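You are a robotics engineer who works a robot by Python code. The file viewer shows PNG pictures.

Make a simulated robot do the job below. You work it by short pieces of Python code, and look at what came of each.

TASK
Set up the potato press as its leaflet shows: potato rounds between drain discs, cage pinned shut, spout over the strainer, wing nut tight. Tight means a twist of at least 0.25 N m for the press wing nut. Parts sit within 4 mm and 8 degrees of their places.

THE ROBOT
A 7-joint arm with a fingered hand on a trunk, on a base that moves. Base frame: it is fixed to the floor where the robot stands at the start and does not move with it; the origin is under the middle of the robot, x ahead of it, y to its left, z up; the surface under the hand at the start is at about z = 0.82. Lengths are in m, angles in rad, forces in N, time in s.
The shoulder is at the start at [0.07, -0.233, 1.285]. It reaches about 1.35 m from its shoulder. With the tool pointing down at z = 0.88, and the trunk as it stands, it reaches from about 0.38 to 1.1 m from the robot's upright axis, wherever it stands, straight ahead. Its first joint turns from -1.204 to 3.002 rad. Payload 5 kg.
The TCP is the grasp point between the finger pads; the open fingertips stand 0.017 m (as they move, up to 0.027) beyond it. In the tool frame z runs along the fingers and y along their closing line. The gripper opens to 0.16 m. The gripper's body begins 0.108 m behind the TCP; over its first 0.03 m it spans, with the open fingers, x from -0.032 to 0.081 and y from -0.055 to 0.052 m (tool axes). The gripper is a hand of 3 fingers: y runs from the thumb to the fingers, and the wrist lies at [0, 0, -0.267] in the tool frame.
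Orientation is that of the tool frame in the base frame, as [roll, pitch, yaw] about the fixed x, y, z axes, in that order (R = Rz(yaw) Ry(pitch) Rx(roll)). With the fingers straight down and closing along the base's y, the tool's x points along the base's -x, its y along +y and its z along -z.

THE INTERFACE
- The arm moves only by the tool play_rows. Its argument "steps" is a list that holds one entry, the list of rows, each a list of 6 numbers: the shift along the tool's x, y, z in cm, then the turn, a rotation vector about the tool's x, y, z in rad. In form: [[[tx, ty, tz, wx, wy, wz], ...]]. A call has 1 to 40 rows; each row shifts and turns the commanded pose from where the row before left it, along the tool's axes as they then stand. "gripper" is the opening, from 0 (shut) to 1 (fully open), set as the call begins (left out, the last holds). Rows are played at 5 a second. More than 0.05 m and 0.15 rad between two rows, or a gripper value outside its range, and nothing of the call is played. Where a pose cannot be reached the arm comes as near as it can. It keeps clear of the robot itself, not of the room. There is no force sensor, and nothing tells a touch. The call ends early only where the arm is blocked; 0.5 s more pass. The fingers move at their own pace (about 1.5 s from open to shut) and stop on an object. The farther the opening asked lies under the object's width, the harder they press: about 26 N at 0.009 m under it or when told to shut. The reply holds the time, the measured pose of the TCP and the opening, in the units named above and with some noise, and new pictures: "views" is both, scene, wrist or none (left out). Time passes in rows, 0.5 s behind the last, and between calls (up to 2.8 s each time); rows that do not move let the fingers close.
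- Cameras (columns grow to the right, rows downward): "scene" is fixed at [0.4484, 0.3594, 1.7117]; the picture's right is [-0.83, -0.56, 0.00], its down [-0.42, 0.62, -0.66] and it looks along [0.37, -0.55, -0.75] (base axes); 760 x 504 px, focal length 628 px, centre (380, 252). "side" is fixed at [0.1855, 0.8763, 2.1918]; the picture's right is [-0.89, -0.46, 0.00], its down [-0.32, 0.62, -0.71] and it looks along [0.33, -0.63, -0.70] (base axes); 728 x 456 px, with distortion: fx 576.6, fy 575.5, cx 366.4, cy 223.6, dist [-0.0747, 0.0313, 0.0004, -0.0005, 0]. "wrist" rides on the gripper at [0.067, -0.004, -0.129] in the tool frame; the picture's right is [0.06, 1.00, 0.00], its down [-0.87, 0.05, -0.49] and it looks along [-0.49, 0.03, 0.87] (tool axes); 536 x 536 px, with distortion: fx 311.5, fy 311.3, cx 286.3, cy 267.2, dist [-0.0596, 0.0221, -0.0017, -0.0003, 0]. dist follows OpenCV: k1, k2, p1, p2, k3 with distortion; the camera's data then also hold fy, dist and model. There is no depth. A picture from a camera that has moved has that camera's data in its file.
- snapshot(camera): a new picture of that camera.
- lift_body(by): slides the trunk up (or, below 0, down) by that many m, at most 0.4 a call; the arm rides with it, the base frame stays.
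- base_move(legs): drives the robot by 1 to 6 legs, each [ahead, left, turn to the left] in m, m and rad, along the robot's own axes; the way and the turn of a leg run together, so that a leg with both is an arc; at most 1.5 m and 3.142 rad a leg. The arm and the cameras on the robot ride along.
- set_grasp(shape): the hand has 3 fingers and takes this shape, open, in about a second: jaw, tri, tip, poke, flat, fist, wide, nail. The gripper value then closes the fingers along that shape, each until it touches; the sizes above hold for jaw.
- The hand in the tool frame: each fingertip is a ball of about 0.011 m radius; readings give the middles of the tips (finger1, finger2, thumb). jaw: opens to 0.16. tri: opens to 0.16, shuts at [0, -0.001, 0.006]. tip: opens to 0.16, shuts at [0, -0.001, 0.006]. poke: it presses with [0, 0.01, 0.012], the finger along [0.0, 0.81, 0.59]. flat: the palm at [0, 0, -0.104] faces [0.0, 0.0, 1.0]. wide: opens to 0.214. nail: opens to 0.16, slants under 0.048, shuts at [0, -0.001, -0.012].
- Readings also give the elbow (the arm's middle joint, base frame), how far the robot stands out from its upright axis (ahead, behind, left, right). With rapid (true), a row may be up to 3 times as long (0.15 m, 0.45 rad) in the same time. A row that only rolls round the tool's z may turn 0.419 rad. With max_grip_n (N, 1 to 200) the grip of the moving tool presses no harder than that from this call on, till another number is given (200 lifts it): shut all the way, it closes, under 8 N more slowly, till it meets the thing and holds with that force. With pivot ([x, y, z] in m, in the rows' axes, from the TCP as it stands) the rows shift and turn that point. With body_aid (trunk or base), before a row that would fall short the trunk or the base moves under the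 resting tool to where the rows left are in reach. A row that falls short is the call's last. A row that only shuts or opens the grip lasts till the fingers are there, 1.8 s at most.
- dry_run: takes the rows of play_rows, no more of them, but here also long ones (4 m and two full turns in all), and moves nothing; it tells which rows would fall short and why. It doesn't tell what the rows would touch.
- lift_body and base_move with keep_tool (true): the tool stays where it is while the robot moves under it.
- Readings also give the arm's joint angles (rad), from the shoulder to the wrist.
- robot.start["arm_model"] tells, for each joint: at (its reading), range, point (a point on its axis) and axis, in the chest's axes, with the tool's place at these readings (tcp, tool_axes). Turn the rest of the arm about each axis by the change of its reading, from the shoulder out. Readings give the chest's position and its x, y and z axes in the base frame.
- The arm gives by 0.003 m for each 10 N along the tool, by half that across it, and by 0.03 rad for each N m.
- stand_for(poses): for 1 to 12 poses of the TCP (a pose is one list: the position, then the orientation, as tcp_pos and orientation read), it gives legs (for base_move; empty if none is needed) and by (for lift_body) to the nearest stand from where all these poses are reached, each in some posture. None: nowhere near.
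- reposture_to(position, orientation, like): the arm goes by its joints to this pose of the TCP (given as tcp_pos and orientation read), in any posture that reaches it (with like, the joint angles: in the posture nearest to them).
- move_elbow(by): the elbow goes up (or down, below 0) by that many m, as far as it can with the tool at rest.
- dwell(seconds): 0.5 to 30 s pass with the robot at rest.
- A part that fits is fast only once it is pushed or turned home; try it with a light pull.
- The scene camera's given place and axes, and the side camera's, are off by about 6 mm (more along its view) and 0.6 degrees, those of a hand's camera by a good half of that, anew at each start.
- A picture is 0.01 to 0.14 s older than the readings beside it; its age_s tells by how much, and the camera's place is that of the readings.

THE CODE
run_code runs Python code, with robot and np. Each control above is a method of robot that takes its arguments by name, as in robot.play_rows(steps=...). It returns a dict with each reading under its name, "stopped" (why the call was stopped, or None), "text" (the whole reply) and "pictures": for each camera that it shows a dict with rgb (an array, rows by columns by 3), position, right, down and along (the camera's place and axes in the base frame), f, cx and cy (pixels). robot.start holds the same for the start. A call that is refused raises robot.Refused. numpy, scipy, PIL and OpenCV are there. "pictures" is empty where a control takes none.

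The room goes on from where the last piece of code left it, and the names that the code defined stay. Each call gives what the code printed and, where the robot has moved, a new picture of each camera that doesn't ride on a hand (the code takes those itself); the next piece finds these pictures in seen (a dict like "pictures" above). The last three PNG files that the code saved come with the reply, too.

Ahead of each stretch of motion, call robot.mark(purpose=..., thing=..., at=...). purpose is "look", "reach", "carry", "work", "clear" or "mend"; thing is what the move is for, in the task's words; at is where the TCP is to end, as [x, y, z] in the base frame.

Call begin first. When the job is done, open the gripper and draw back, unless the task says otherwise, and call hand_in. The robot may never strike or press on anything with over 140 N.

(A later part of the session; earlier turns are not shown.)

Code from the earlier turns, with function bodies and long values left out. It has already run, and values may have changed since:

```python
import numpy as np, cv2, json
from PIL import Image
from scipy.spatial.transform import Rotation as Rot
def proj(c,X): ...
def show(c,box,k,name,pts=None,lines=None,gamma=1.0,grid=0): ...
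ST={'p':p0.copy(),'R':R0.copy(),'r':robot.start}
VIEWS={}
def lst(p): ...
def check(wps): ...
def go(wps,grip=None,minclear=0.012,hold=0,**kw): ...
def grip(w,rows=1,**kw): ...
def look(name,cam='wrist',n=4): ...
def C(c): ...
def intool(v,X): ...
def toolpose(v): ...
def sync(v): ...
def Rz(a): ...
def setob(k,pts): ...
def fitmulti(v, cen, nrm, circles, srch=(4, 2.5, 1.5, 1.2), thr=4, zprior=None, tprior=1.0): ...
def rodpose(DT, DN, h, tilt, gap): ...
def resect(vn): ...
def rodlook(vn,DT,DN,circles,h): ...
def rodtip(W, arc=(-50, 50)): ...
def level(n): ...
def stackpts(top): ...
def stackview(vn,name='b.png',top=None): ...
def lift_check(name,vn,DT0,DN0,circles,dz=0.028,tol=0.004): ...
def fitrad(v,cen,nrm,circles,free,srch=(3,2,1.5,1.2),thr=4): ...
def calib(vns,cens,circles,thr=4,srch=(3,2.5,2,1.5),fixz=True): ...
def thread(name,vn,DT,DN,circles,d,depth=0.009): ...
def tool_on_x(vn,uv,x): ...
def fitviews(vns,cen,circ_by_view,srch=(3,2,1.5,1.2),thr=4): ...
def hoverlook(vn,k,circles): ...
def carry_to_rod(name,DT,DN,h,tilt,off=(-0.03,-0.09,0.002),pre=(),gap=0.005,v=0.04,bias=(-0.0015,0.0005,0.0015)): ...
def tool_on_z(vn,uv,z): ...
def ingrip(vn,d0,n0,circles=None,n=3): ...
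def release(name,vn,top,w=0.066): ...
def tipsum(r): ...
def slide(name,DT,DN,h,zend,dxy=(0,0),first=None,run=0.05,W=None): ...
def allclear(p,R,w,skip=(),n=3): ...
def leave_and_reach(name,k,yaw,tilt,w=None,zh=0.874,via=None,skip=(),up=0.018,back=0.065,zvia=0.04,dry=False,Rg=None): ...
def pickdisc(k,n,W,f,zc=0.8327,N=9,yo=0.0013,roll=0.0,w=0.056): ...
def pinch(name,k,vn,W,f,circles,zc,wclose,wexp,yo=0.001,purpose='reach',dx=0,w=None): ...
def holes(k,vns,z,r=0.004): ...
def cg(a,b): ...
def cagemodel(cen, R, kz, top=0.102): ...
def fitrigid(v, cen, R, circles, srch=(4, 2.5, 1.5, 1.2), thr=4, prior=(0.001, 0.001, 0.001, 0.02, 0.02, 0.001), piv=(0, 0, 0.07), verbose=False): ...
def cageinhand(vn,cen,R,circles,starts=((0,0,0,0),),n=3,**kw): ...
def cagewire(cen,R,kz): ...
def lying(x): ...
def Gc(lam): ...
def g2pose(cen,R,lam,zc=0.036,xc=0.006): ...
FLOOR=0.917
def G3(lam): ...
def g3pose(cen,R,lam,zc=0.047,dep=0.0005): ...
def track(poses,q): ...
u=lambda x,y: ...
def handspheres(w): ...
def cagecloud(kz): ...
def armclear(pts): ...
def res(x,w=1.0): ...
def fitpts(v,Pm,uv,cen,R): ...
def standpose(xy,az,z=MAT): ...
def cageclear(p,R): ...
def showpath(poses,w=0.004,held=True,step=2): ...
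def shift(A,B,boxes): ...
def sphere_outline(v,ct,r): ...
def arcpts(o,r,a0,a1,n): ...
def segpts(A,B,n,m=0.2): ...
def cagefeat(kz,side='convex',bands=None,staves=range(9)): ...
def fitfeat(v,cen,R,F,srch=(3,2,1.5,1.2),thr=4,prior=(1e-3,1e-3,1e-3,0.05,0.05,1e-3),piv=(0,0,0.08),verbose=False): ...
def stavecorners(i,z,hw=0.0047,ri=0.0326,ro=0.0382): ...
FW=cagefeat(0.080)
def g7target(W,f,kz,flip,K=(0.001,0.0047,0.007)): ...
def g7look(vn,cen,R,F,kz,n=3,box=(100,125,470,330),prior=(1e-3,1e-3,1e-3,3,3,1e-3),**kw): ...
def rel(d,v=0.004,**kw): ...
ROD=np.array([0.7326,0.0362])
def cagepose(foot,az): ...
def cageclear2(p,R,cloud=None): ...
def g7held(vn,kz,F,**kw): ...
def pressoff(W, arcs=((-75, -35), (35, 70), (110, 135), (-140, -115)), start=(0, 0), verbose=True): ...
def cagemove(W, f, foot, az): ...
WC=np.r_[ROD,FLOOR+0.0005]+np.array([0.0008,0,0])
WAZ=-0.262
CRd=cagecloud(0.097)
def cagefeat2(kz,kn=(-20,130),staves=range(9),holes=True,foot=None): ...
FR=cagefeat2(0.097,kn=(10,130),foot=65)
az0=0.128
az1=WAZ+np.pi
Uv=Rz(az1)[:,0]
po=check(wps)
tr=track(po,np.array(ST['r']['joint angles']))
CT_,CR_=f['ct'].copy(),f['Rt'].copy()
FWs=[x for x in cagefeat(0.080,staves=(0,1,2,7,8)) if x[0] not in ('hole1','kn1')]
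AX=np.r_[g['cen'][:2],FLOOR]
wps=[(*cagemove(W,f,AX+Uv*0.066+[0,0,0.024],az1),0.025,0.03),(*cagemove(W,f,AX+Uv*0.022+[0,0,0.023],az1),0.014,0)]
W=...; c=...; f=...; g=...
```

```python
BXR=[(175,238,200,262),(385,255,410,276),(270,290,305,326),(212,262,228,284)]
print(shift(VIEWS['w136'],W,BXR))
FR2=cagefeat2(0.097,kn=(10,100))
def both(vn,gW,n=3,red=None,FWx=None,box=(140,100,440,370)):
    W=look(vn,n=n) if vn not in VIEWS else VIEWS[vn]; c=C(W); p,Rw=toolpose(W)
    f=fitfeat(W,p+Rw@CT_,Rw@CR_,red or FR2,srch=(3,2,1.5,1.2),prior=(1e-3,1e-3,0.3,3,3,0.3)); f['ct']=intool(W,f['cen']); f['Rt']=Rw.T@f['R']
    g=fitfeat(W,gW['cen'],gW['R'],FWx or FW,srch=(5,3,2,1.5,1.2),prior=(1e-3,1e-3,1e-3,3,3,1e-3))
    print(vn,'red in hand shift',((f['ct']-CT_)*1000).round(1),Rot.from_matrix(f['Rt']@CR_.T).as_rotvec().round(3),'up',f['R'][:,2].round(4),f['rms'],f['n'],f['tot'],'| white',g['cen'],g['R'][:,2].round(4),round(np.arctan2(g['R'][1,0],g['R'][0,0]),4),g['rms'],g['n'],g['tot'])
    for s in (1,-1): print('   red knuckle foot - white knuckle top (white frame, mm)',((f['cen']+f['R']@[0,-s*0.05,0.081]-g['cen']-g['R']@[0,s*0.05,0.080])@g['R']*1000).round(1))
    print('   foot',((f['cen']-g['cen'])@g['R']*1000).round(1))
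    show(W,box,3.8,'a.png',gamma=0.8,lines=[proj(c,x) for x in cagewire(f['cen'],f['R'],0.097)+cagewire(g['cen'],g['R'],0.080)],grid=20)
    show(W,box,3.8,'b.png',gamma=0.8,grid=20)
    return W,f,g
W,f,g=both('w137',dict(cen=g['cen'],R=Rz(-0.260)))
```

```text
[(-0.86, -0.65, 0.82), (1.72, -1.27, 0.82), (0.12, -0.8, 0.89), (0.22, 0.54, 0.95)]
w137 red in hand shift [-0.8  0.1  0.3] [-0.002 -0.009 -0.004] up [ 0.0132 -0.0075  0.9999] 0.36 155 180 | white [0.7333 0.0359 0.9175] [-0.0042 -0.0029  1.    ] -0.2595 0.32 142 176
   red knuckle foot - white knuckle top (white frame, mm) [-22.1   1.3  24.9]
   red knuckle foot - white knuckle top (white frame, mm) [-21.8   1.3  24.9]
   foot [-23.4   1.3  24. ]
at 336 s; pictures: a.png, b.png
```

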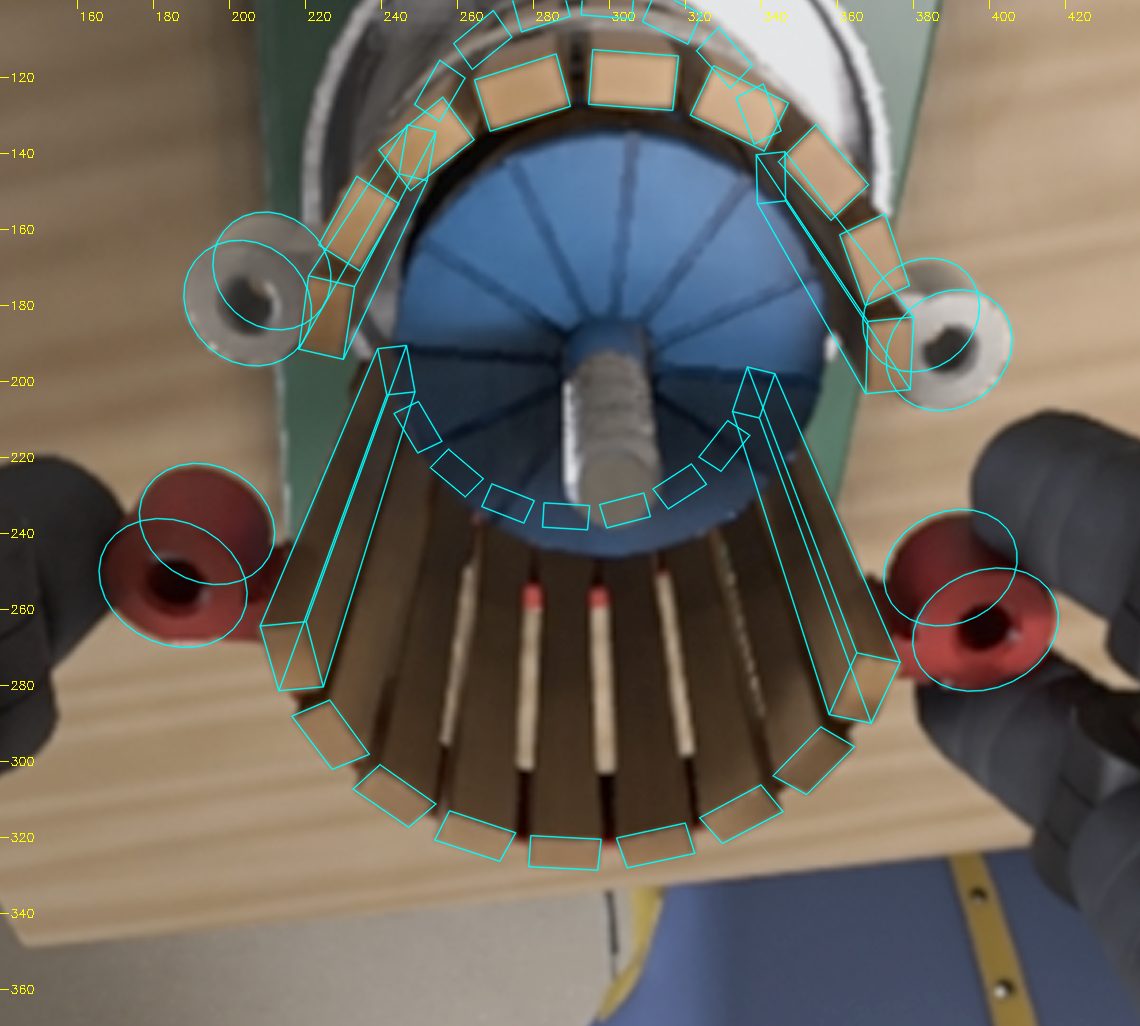

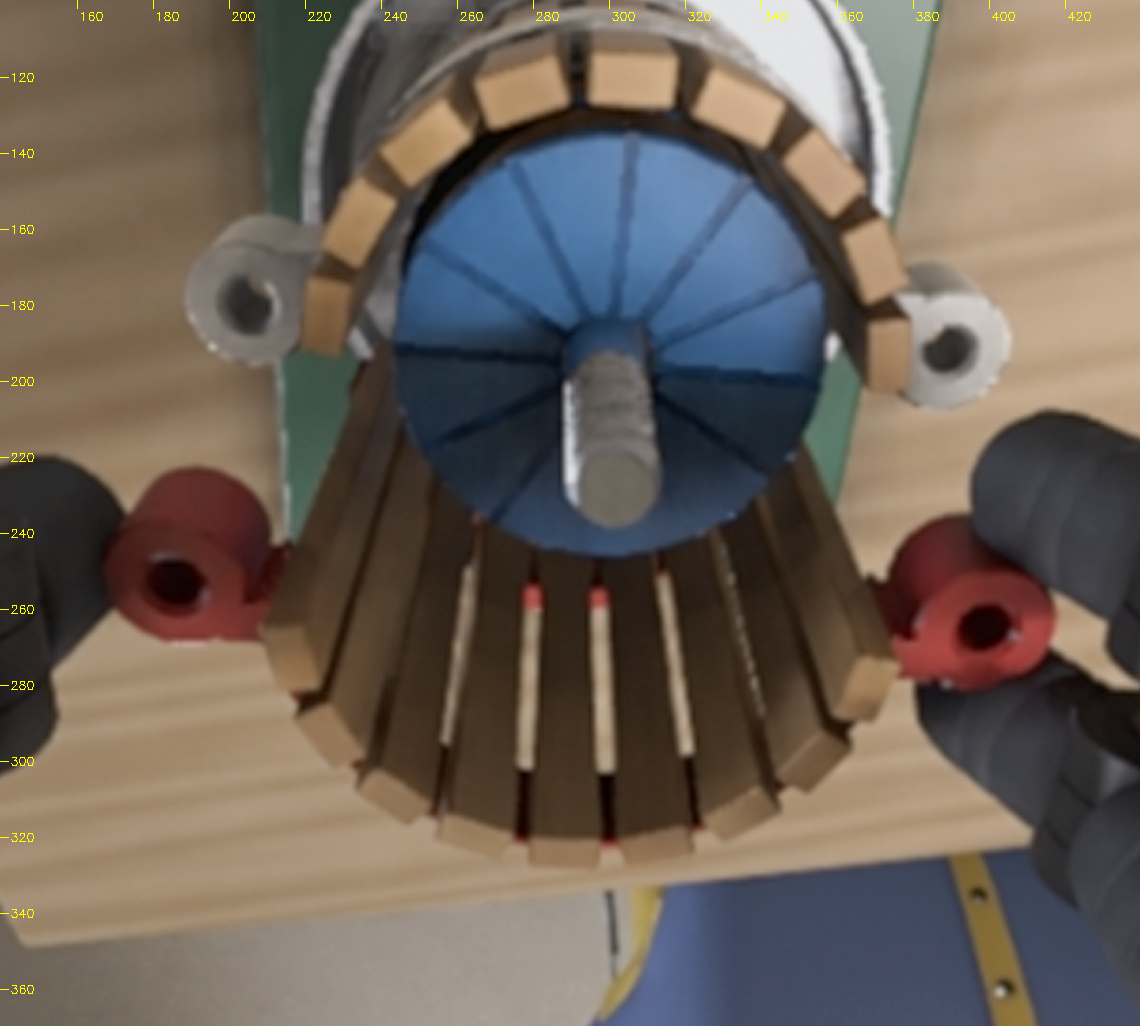

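```python
def redmove(W,f,g,d,useCR=True):
    # bring the red knuckles' middle to the white knuckles + d (white frame); upright as by the last sure in-hand pose
    p,Rw=toolpose(W); az=np.arctan2(g['R'][1,0],g['R'][0,0]); Rin=CR_ if useCR else f['Rt']
    K=f['ct']+f['Rt']@[0,0,0.089]; Rn=Rz(az+np.pi)@Rin.T
    pn=g['cen']+g['R']@[0,0,0.089]+Rz(az)@np.array(d)-Rn@K
    return ST['p']+(pn-p),Rn@Rw.T@ST['R']
wps=[(*redmove(W,f,g,[-0.005,0,0.0205]),0.006,0.004),(*redmove(W,f,g,[-0.002,0,0.005]),0.005,0)]
print(wps[1][0]-ST['p'],Rot.from_matrix(wps[1][1]@ST['R'].T).as_rotvec())
go(wps)
FWr=[x for x in cagefeat(0.080) if not x[0].startswith(('hole','kn'))]
W,f,g=both('w138',g,FWx=FWr,box=(140,120,440,370))
```

```text
[ 0.0189 -0.0063 -0.0189] [-0.0072 -0.0039  0.0018]
6 rows; clear (np.float64(0.036), np.float64(0.017), array([ 2.7 , -0.15, -1.98,  1.61, -0.74,  1.13, -1.2 ]), np.float64(0.0))
t 337.5 tcp [0.7318 0.0409 1.0152] err mm [ 2.1  2.1 -1.3] rot [ 1. -3. -7.] w 0.1026 stop None
   q [2.704, -0.159, -1.983, 1.607, -0.738, 1.129, -1.194] elb [0.4032, -0.2935, 1.4359] chest z 0.9449 shelf 0.046 tips [[0.0151, 0.063, 0.0052], [-0.015, 0.0617, 0.0058], [-0.0002, -0.0642, 0.0052]]
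w138 red in hand shift [-1.5  0.3  0.4] [-0.005 -0.016 -0.005] up [0.0134 0.0016 0.9999] 0.39 148 180 | white [0.7332 0.0363 0.9173] [-0.0043 -0.0034  1.    ] -0.2633 0.21 93 108
   red knuckle foot - white knuckle top (white frame, mm) [-3.2 -1.1  4.8]
   red knuckle foot - white knuckle top (white frame, mm) [-2.5 -1.1  5.7]
   foot [-4.1 -1.9  4.3]
at 338 s; pictures: scene, side, a.png, b.png
```

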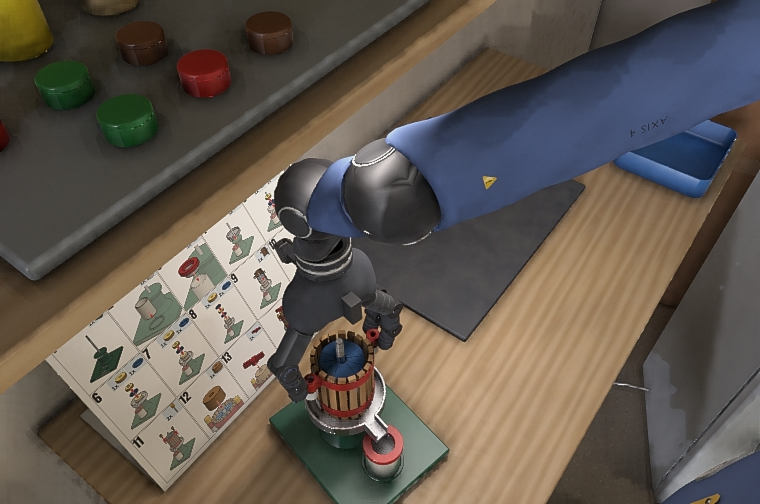

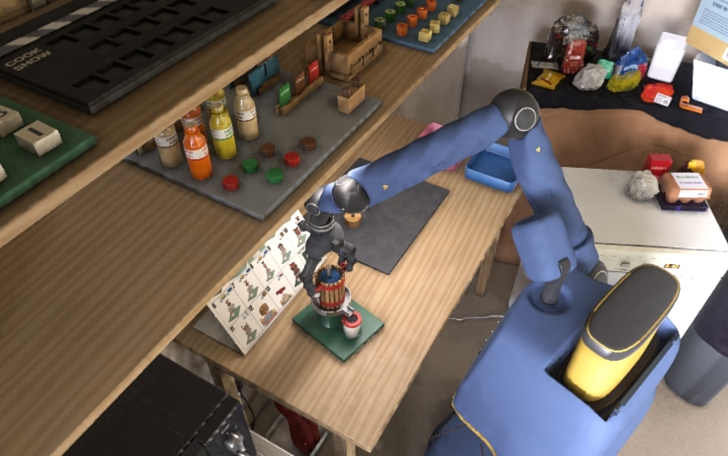

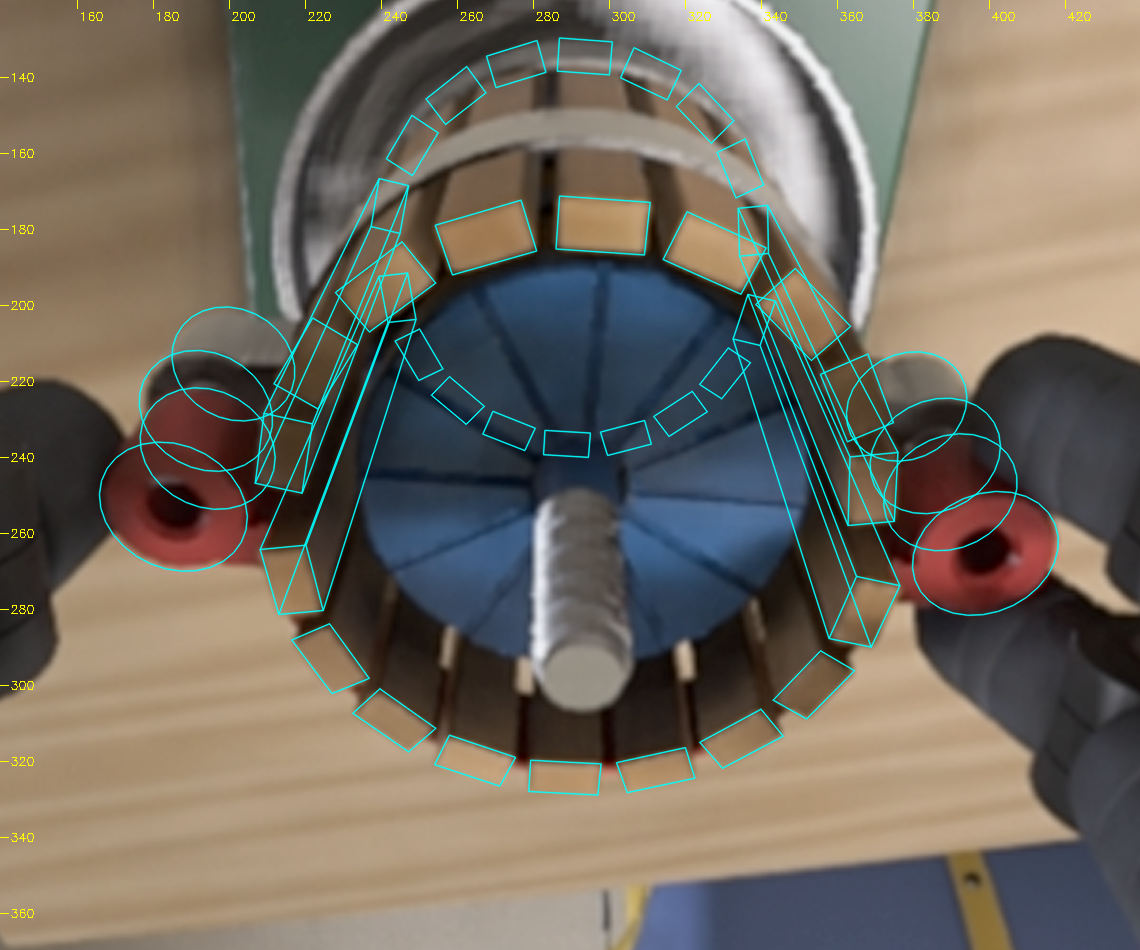

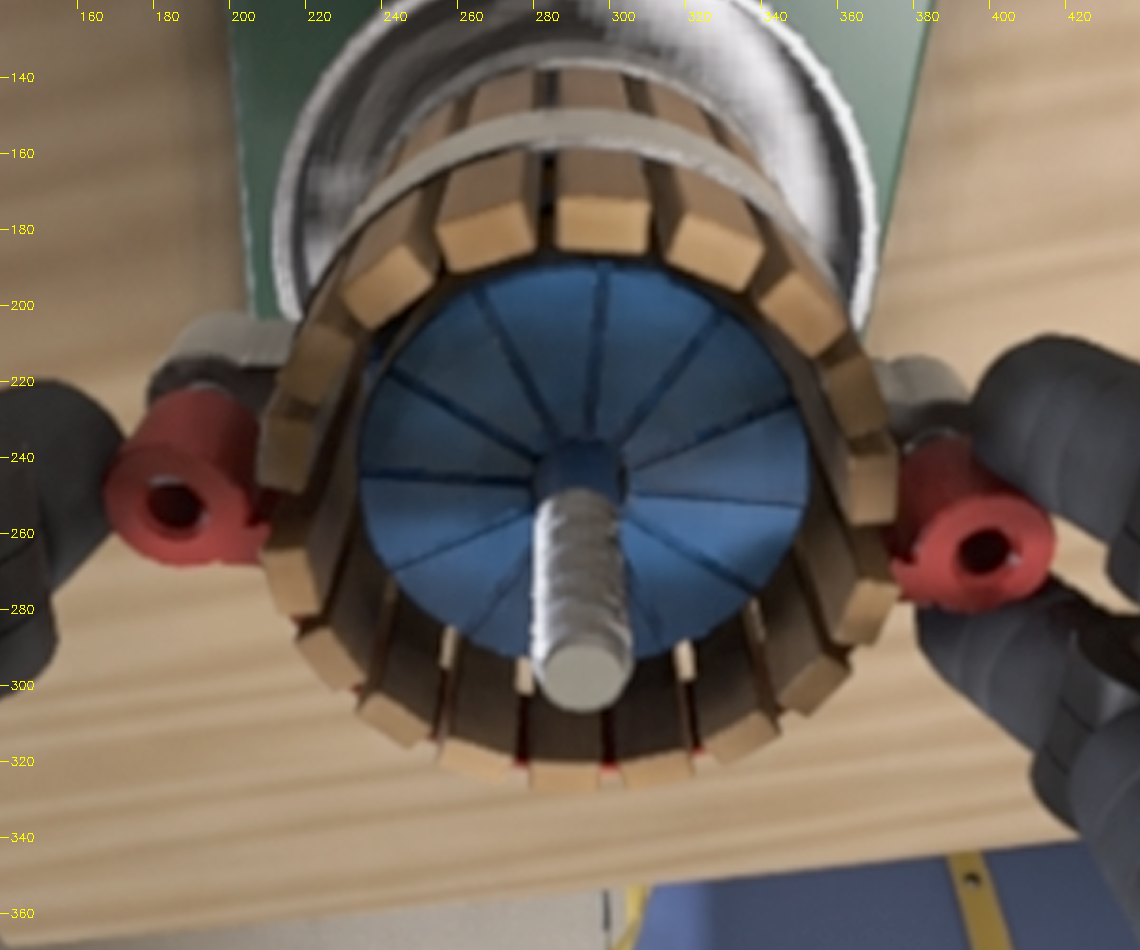

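```python
V=VIEWS['w136']; p_,R_=toolpose(V)
f2=fitfeat(V,p_+R_@CT_,R_@CR_,FR2,srch=(3,2,1.5,1.2),prior=(1e-3,1e-3,0.3,3,3,0.3)); print('bias without foot',Rot.from_matrix(R_.T@f2['R']@CR_.T).as_rotvec().round(3))
W0=W
wps=[(*redmove(W,f,g,[0.0002,0,0.0025]),0.003,0.001),(*redmove(W,f,g,[0.0003,0,-0.0008]),0.002,0)]
print(wps[1][0]-ST['p'],Rot.from_matrix(wps[1][1]@ST['R'].T).as_rotvec())
go(wps,hold=1)
W,f,g=both('w139',g,FWx=FWr,box=(140,120,440,370)); print(shift(W0,W,BXR))
```

```text
bias without foot [-0.006 -0.022 -0.004]
[ 0.0032  0.0003 -0.005 ] [ 0.0014  0.0034 -0.0011]
3 rows; clear (np.float64(0.045), np.float64(0.032), array([ 2.69, -0.16, -1.99,  1.61, -0.73,  1.13, -1.2 ]), np.float64(0.0))
t 338.4 tcp [0.7359 0.0407 1.0111] err mm [ 3.   1.6 -0.3] rot [-1. -6. -6.] w 0.1026 stop None
   q [2.697, -0.162, -1.986, 1.606, -0.737, 1.124, -1.196] elb [0.4049, -0.2931, 1.4328] chest z 0.9449 shelf 0.047 tips [[0.0151, 0.063, 0.0052], [-0.015, 0.0617, 0.0058], [-0.0002, -0.0642, 0.0052]]
w139 red in hand shift [-1.6  0.3  0.3] [-0.005 -0.018 -0.006] up [0.0167 0.0001 0.9999] 0.39 149 180 | white [0.7318 0.0371 0.9184] [-0.0042 -0.0037  1.    ] -0.2563 0.22 98 108
   red knuckle foot - white knuckle top (white frame, mm) [ 0.4 -0.1 -0.6]
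   red knuckle foot - white knuckle top (white frame, mm) [ 0.7 -0.1  0.3]
   foot [-1.  -0.8 -1.1]
[(0.03, -0.05, 0.99), (0.15, 0.19, 0.99), (-10.5, -0.71, 0.38), (-0.16, 0.08, 0.98)]
at 338 s; pictures: scene, side, a.png, b.png
```

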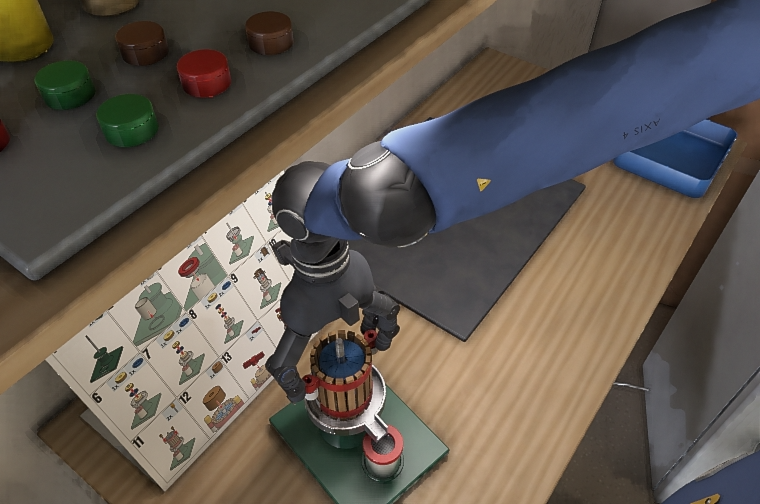

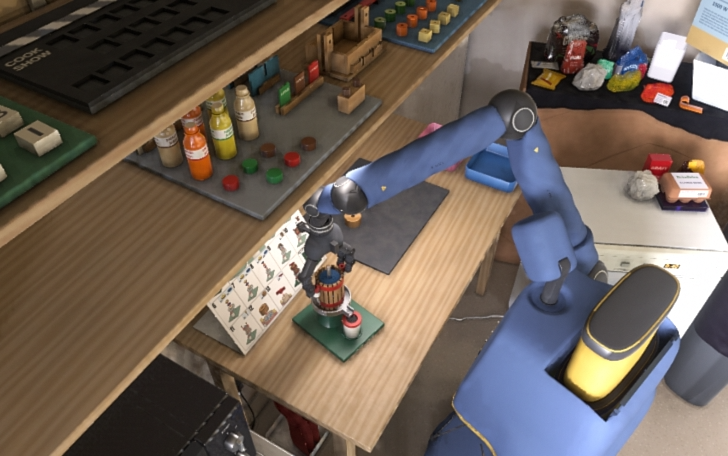

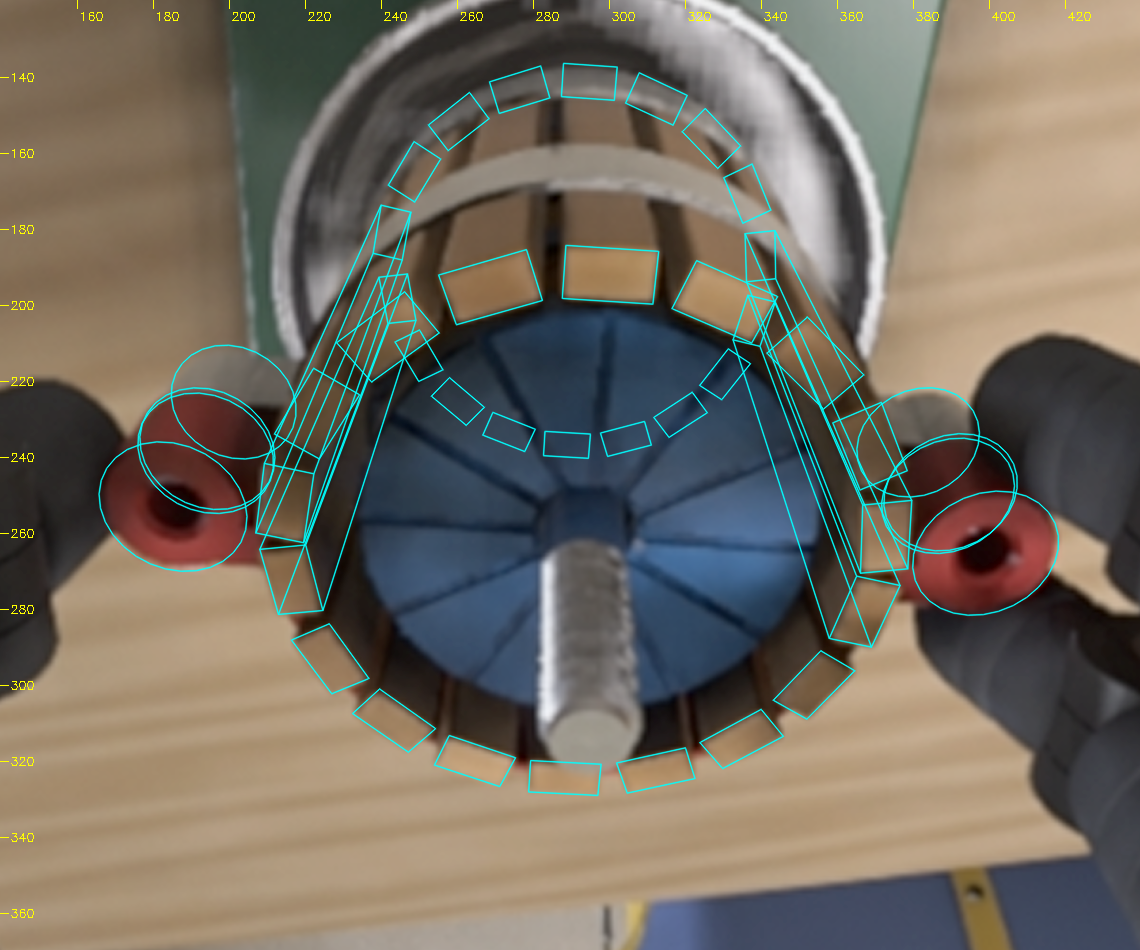

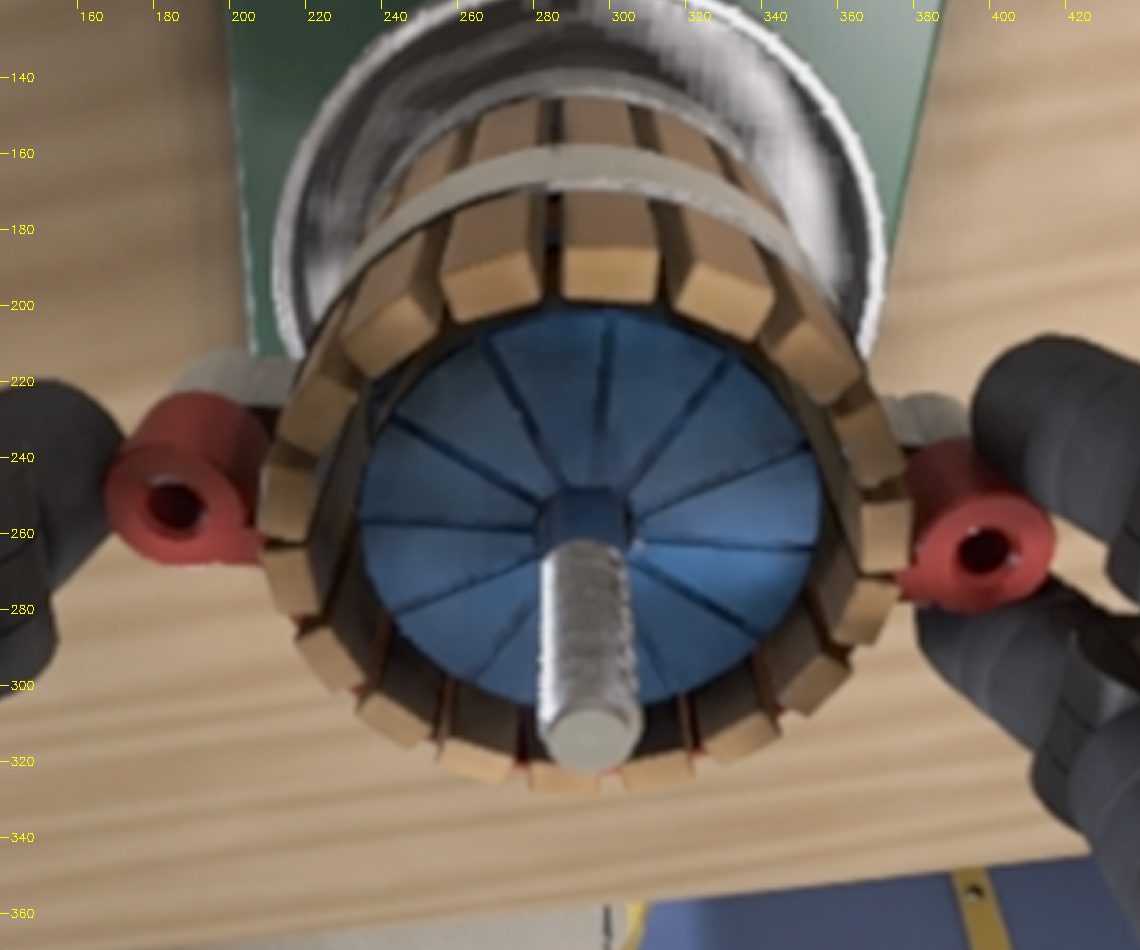

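```python
W=look('w140',n=8); c=C(W)
a=show(W,(160,200,250,300),9,None,gamma=0.5,grid=10); b=show(W,(340,210,430,310),9,None,gamma=0.5,grid=10)
Image.fromarray(np.hstack([a,b])).save('a.png')
L=[proj(c,x) for x in cagewire(g['cen'],g['R'],0.080)+cagewire(g['cen'],g['R']@Rz(np.pi),0.097) if len(x)>2 and x[:,2].min()>1.008]
a=show(W,(160,200,250,300),9,None,gamma=0.5,grid=10,lines=L); b=show(W,(340,210,430,310),9,None,gamma=0.5,grid=10,lines=L)
Image.fromarray(np.hstack([a,b])).save('b.png')
```

```text
at 338 s; pictures: a.png, b.png
```

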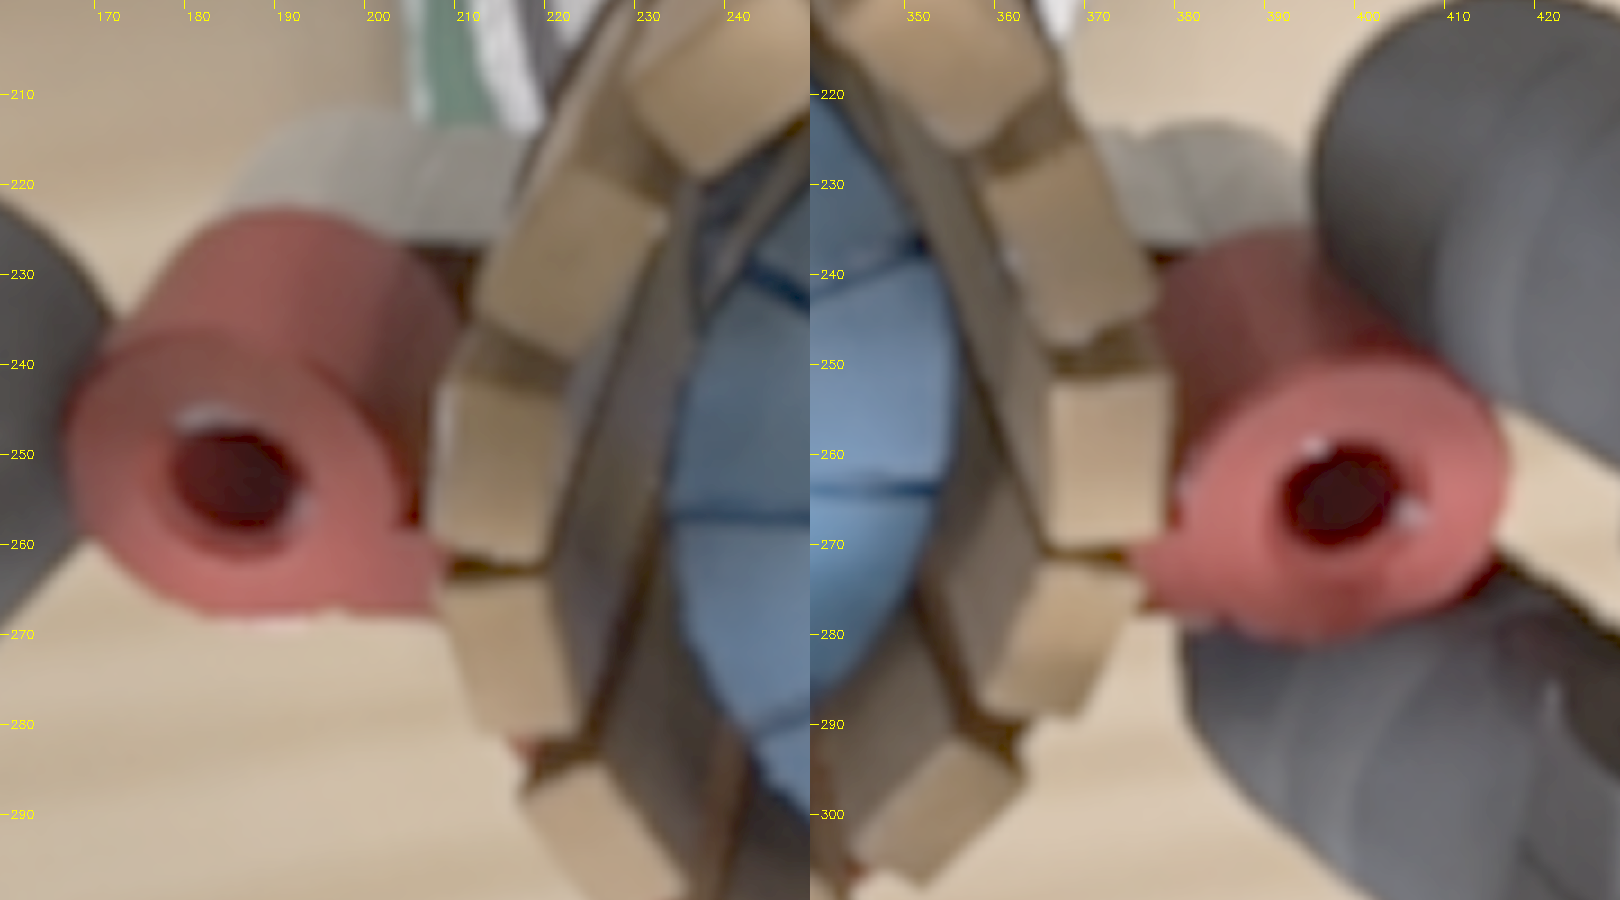

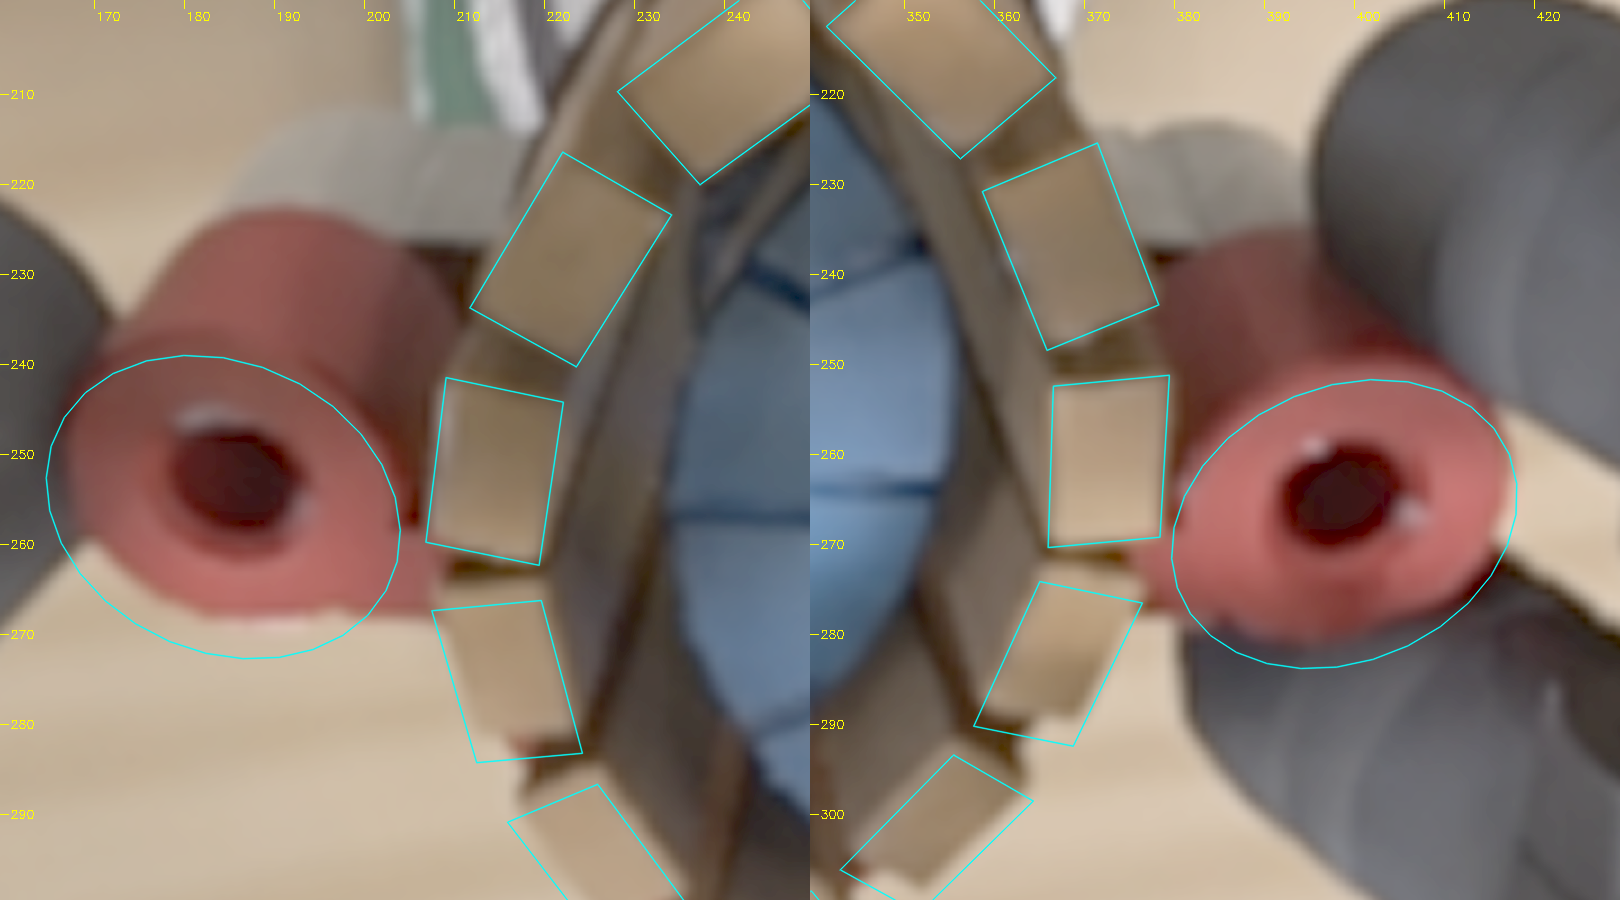

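```python
W0=W
go([(ST['p']+Uv*0.0014+[0,0,-0.0003],ST['R'],0.002,0),(ST['p']+Uv*0.0014+[0,0,-0.0016],ST['R'],0.002,0)],hold=1)
W,f,g=both('w141',g,n=6,FWx=FWr,box=(140,120,440,370)); c=C(W); print(shift(W0,W,BXR))
def joints(W,g,name='b.png'):
    c=C(W); L=[proj(c,x) for x in cagewire(g['cen'],g['R'],0.080)+cagewire(g['cen'],g['R']@Rz(np.pi),0.097) if len(x)>2 and x[:,2].min()>1.008]
    ims=[]
    for s in (1,-1):
        u=proj(c,g['cen']+g['R']@[0,s*0.04,0.1])[0]; ims.append(show(W,(u[0]-45,u[1]-50,u[0]+45,u[1]+50),8,None,gamma=0.5,grid=10,lines=L))
    Image.fromarray(np.hstack(ims)).save(name)
joints(W,g)
h=pressoff(W,arcs=((-55,-5),(5,55)),start=(-0.001,0),verbose=False); print('white - axis',((g['cen']-np.r_[ROD,FLOOR]-h['off'])*1000).round(1))
```

```text
2 rows; clear (np.float64(0.048), np.float64(0.035), array([ 2.69, -0.15, -1.98,  1.62, -0.74,  1.12, -1.19]), np.float64(0.0))
t 339.1 tcp [0.7335 0.041  1.0095] err mm [ 1.9  1.6 -0.3] rot [-1. -8. -5.] w 0.1026 stop None
   q [2.697, -0.162, -1.983, 1.609, -0.738, 1.121, -1.192] elb [0.4049, -0.2931, 1.4328] chest z 0.945 shelf 0.05 tips [[0.0151, 0.063, 0.0052], [-0.015, 0.0617, 0.0058], [-0.0002, -0.0642, 0.0052]]
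w141 red in hand shift [-1.5  0.4 -0.4] [-0.005 -0.019 -0.005] up [0.0169 0.0019 0.9999] 0.44 151 180 | white [0.7324 0.0371 0.9184] [-0.004  -0.0035  1.    ] -0.2565 0.25 95 108
   red knuckle foot - white knuckle top (white frame, mm) [-1.3 -0.1 -0.6]
   red knuckle foot - white knuckle top (white frame, mm) [-1.2 -0.1  0.5]
   foot [-2.8 -1.  -1.1]
[(-0.21, 0.23, 0.98), (0.58, 0.5, 0.99), (0.3, -0.36, 0.93), (0.25, 0.83, 0.99)]
press off mm [-1.3  0.5 -0.2] 0.27 45 50
white - axis [1.2 0.4 1.6]
at 339 s; pictures: scene, side, a.png, b.png
```

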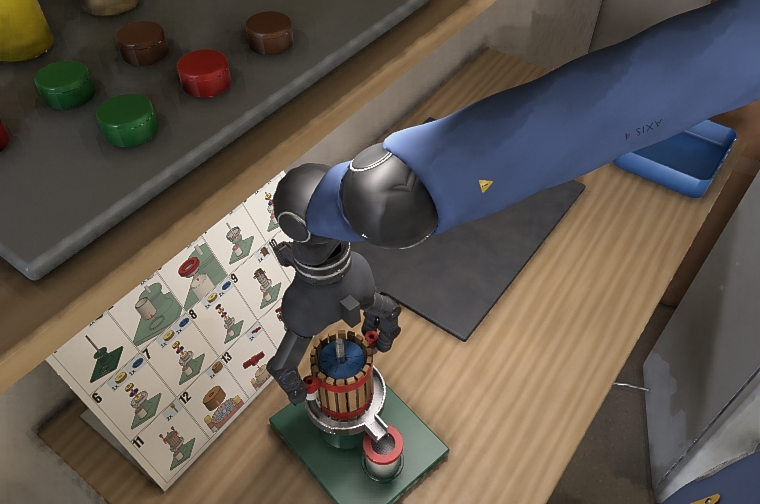

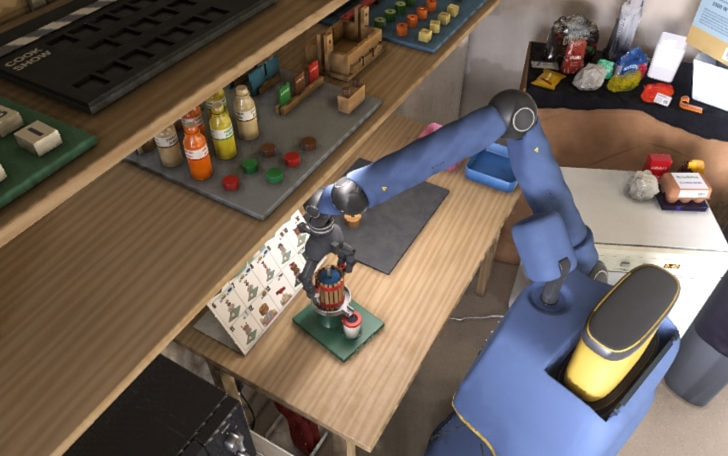

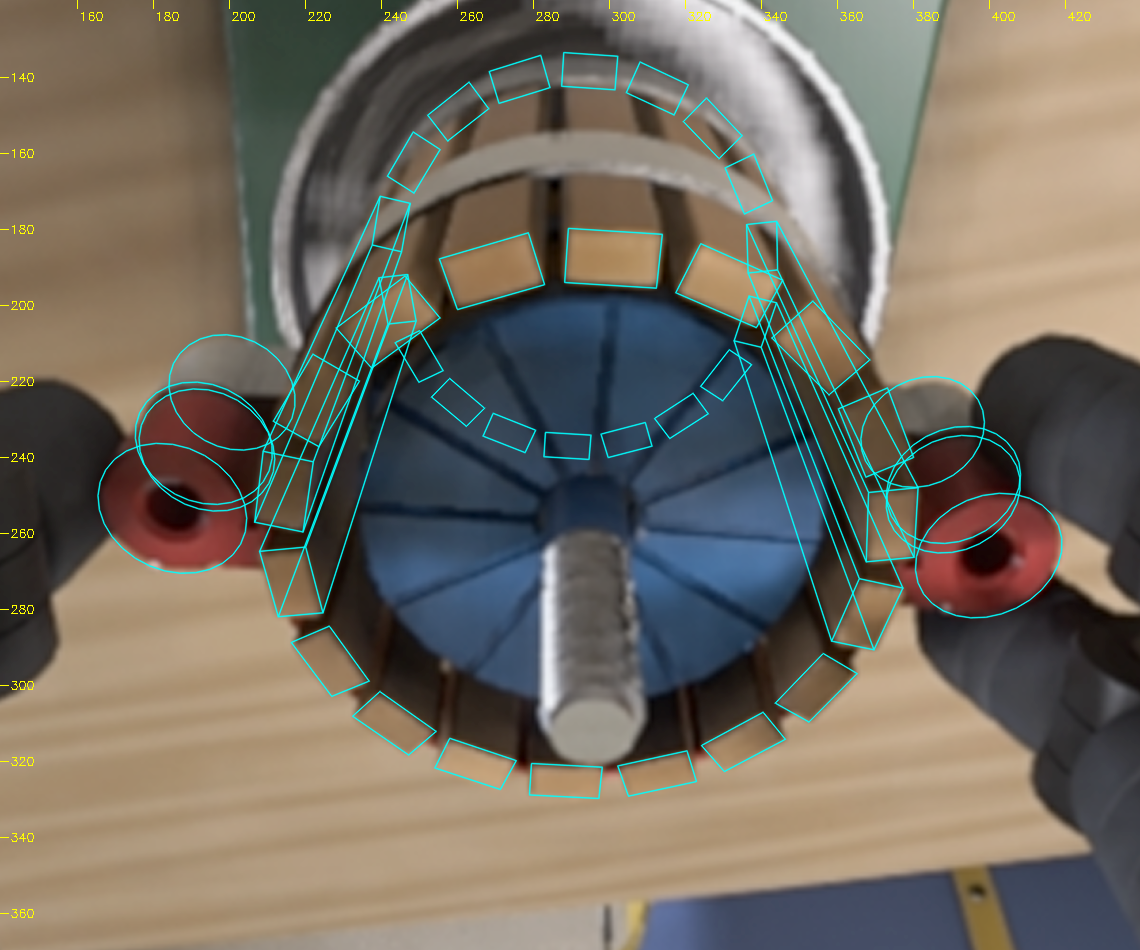

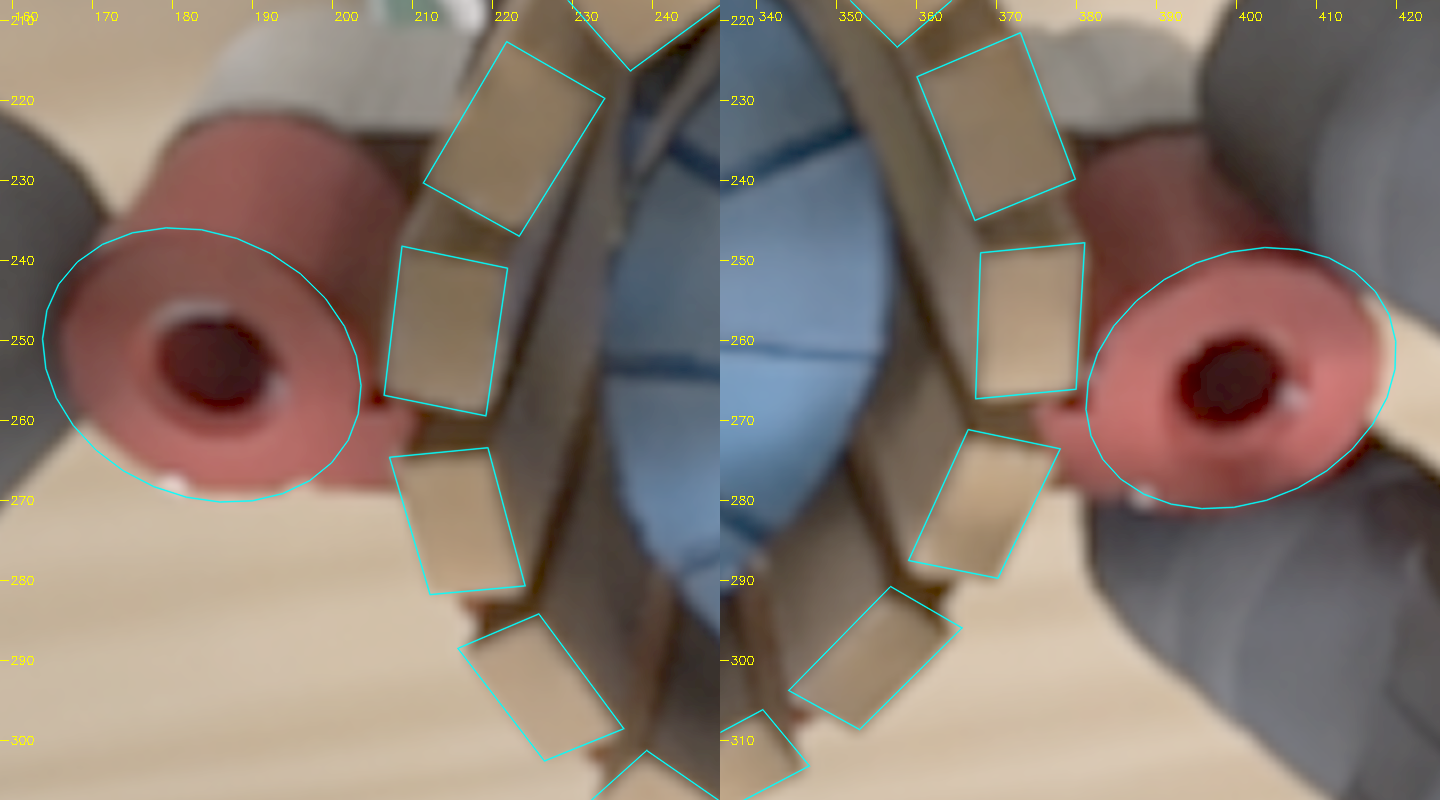

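```python
robot.mark(purpose='clear',thing='red-knuckle cage half',at=[float(v) for v in ST['p']])
W0=W
r=grip(0.126,rows=1,max_grip_n=20)
W,f,g=both('w142',g,n=6,FWx=FWr,box=(140,120,440,370)); c=C(W); print(shift(W0,W,BXR))
joints(W,g)
```

```text
t 340.2 tcp [0.7337 0.041  1.0087] err mm [ 2.1  1.6 -1.1] rot [-0. -7. -6.] w 0.1259 stop None
   q [2.695, -0.162, -1.983, 1.611, -0.737, 1.119, -1.19] elb [0.4066, -0.2917, 1.4342] chest z 0.9449 shelf 0.05 tips [[0.0151, 0.0735, 0.0054], [-0.0145, 0.0725, 0.0066], [-0.0003, -0.0751, 0.0051]]
w142 red in hand shift [-1.   0.6 -1.9] [-0.004 -0.017  0.004] up [ 0.0135 -0.0001  0.9999] 0.39 155 180 | white [0.733  0.0371 0.9178] [-0.0042 -0.0038  1.    ] -0.2578 0.21 94 108
   red knuckle foot - white knuckle top (white frame, mm) [-1.  -0.3 -0.7]
   red knuckle foot - white knuckle top (white frame, mm) [-1.6 -0.3  0.1]
   foot [-2.6 -1.  -1.3]
[(-0.95, 0.06, 0.97), (1.13, 1.62, 0.99), (-0.05, 1.4, 0.99), (-0.56, 0.32, 1.0)]
at 340 s; pictures: scene, side, a.png, b.png
```

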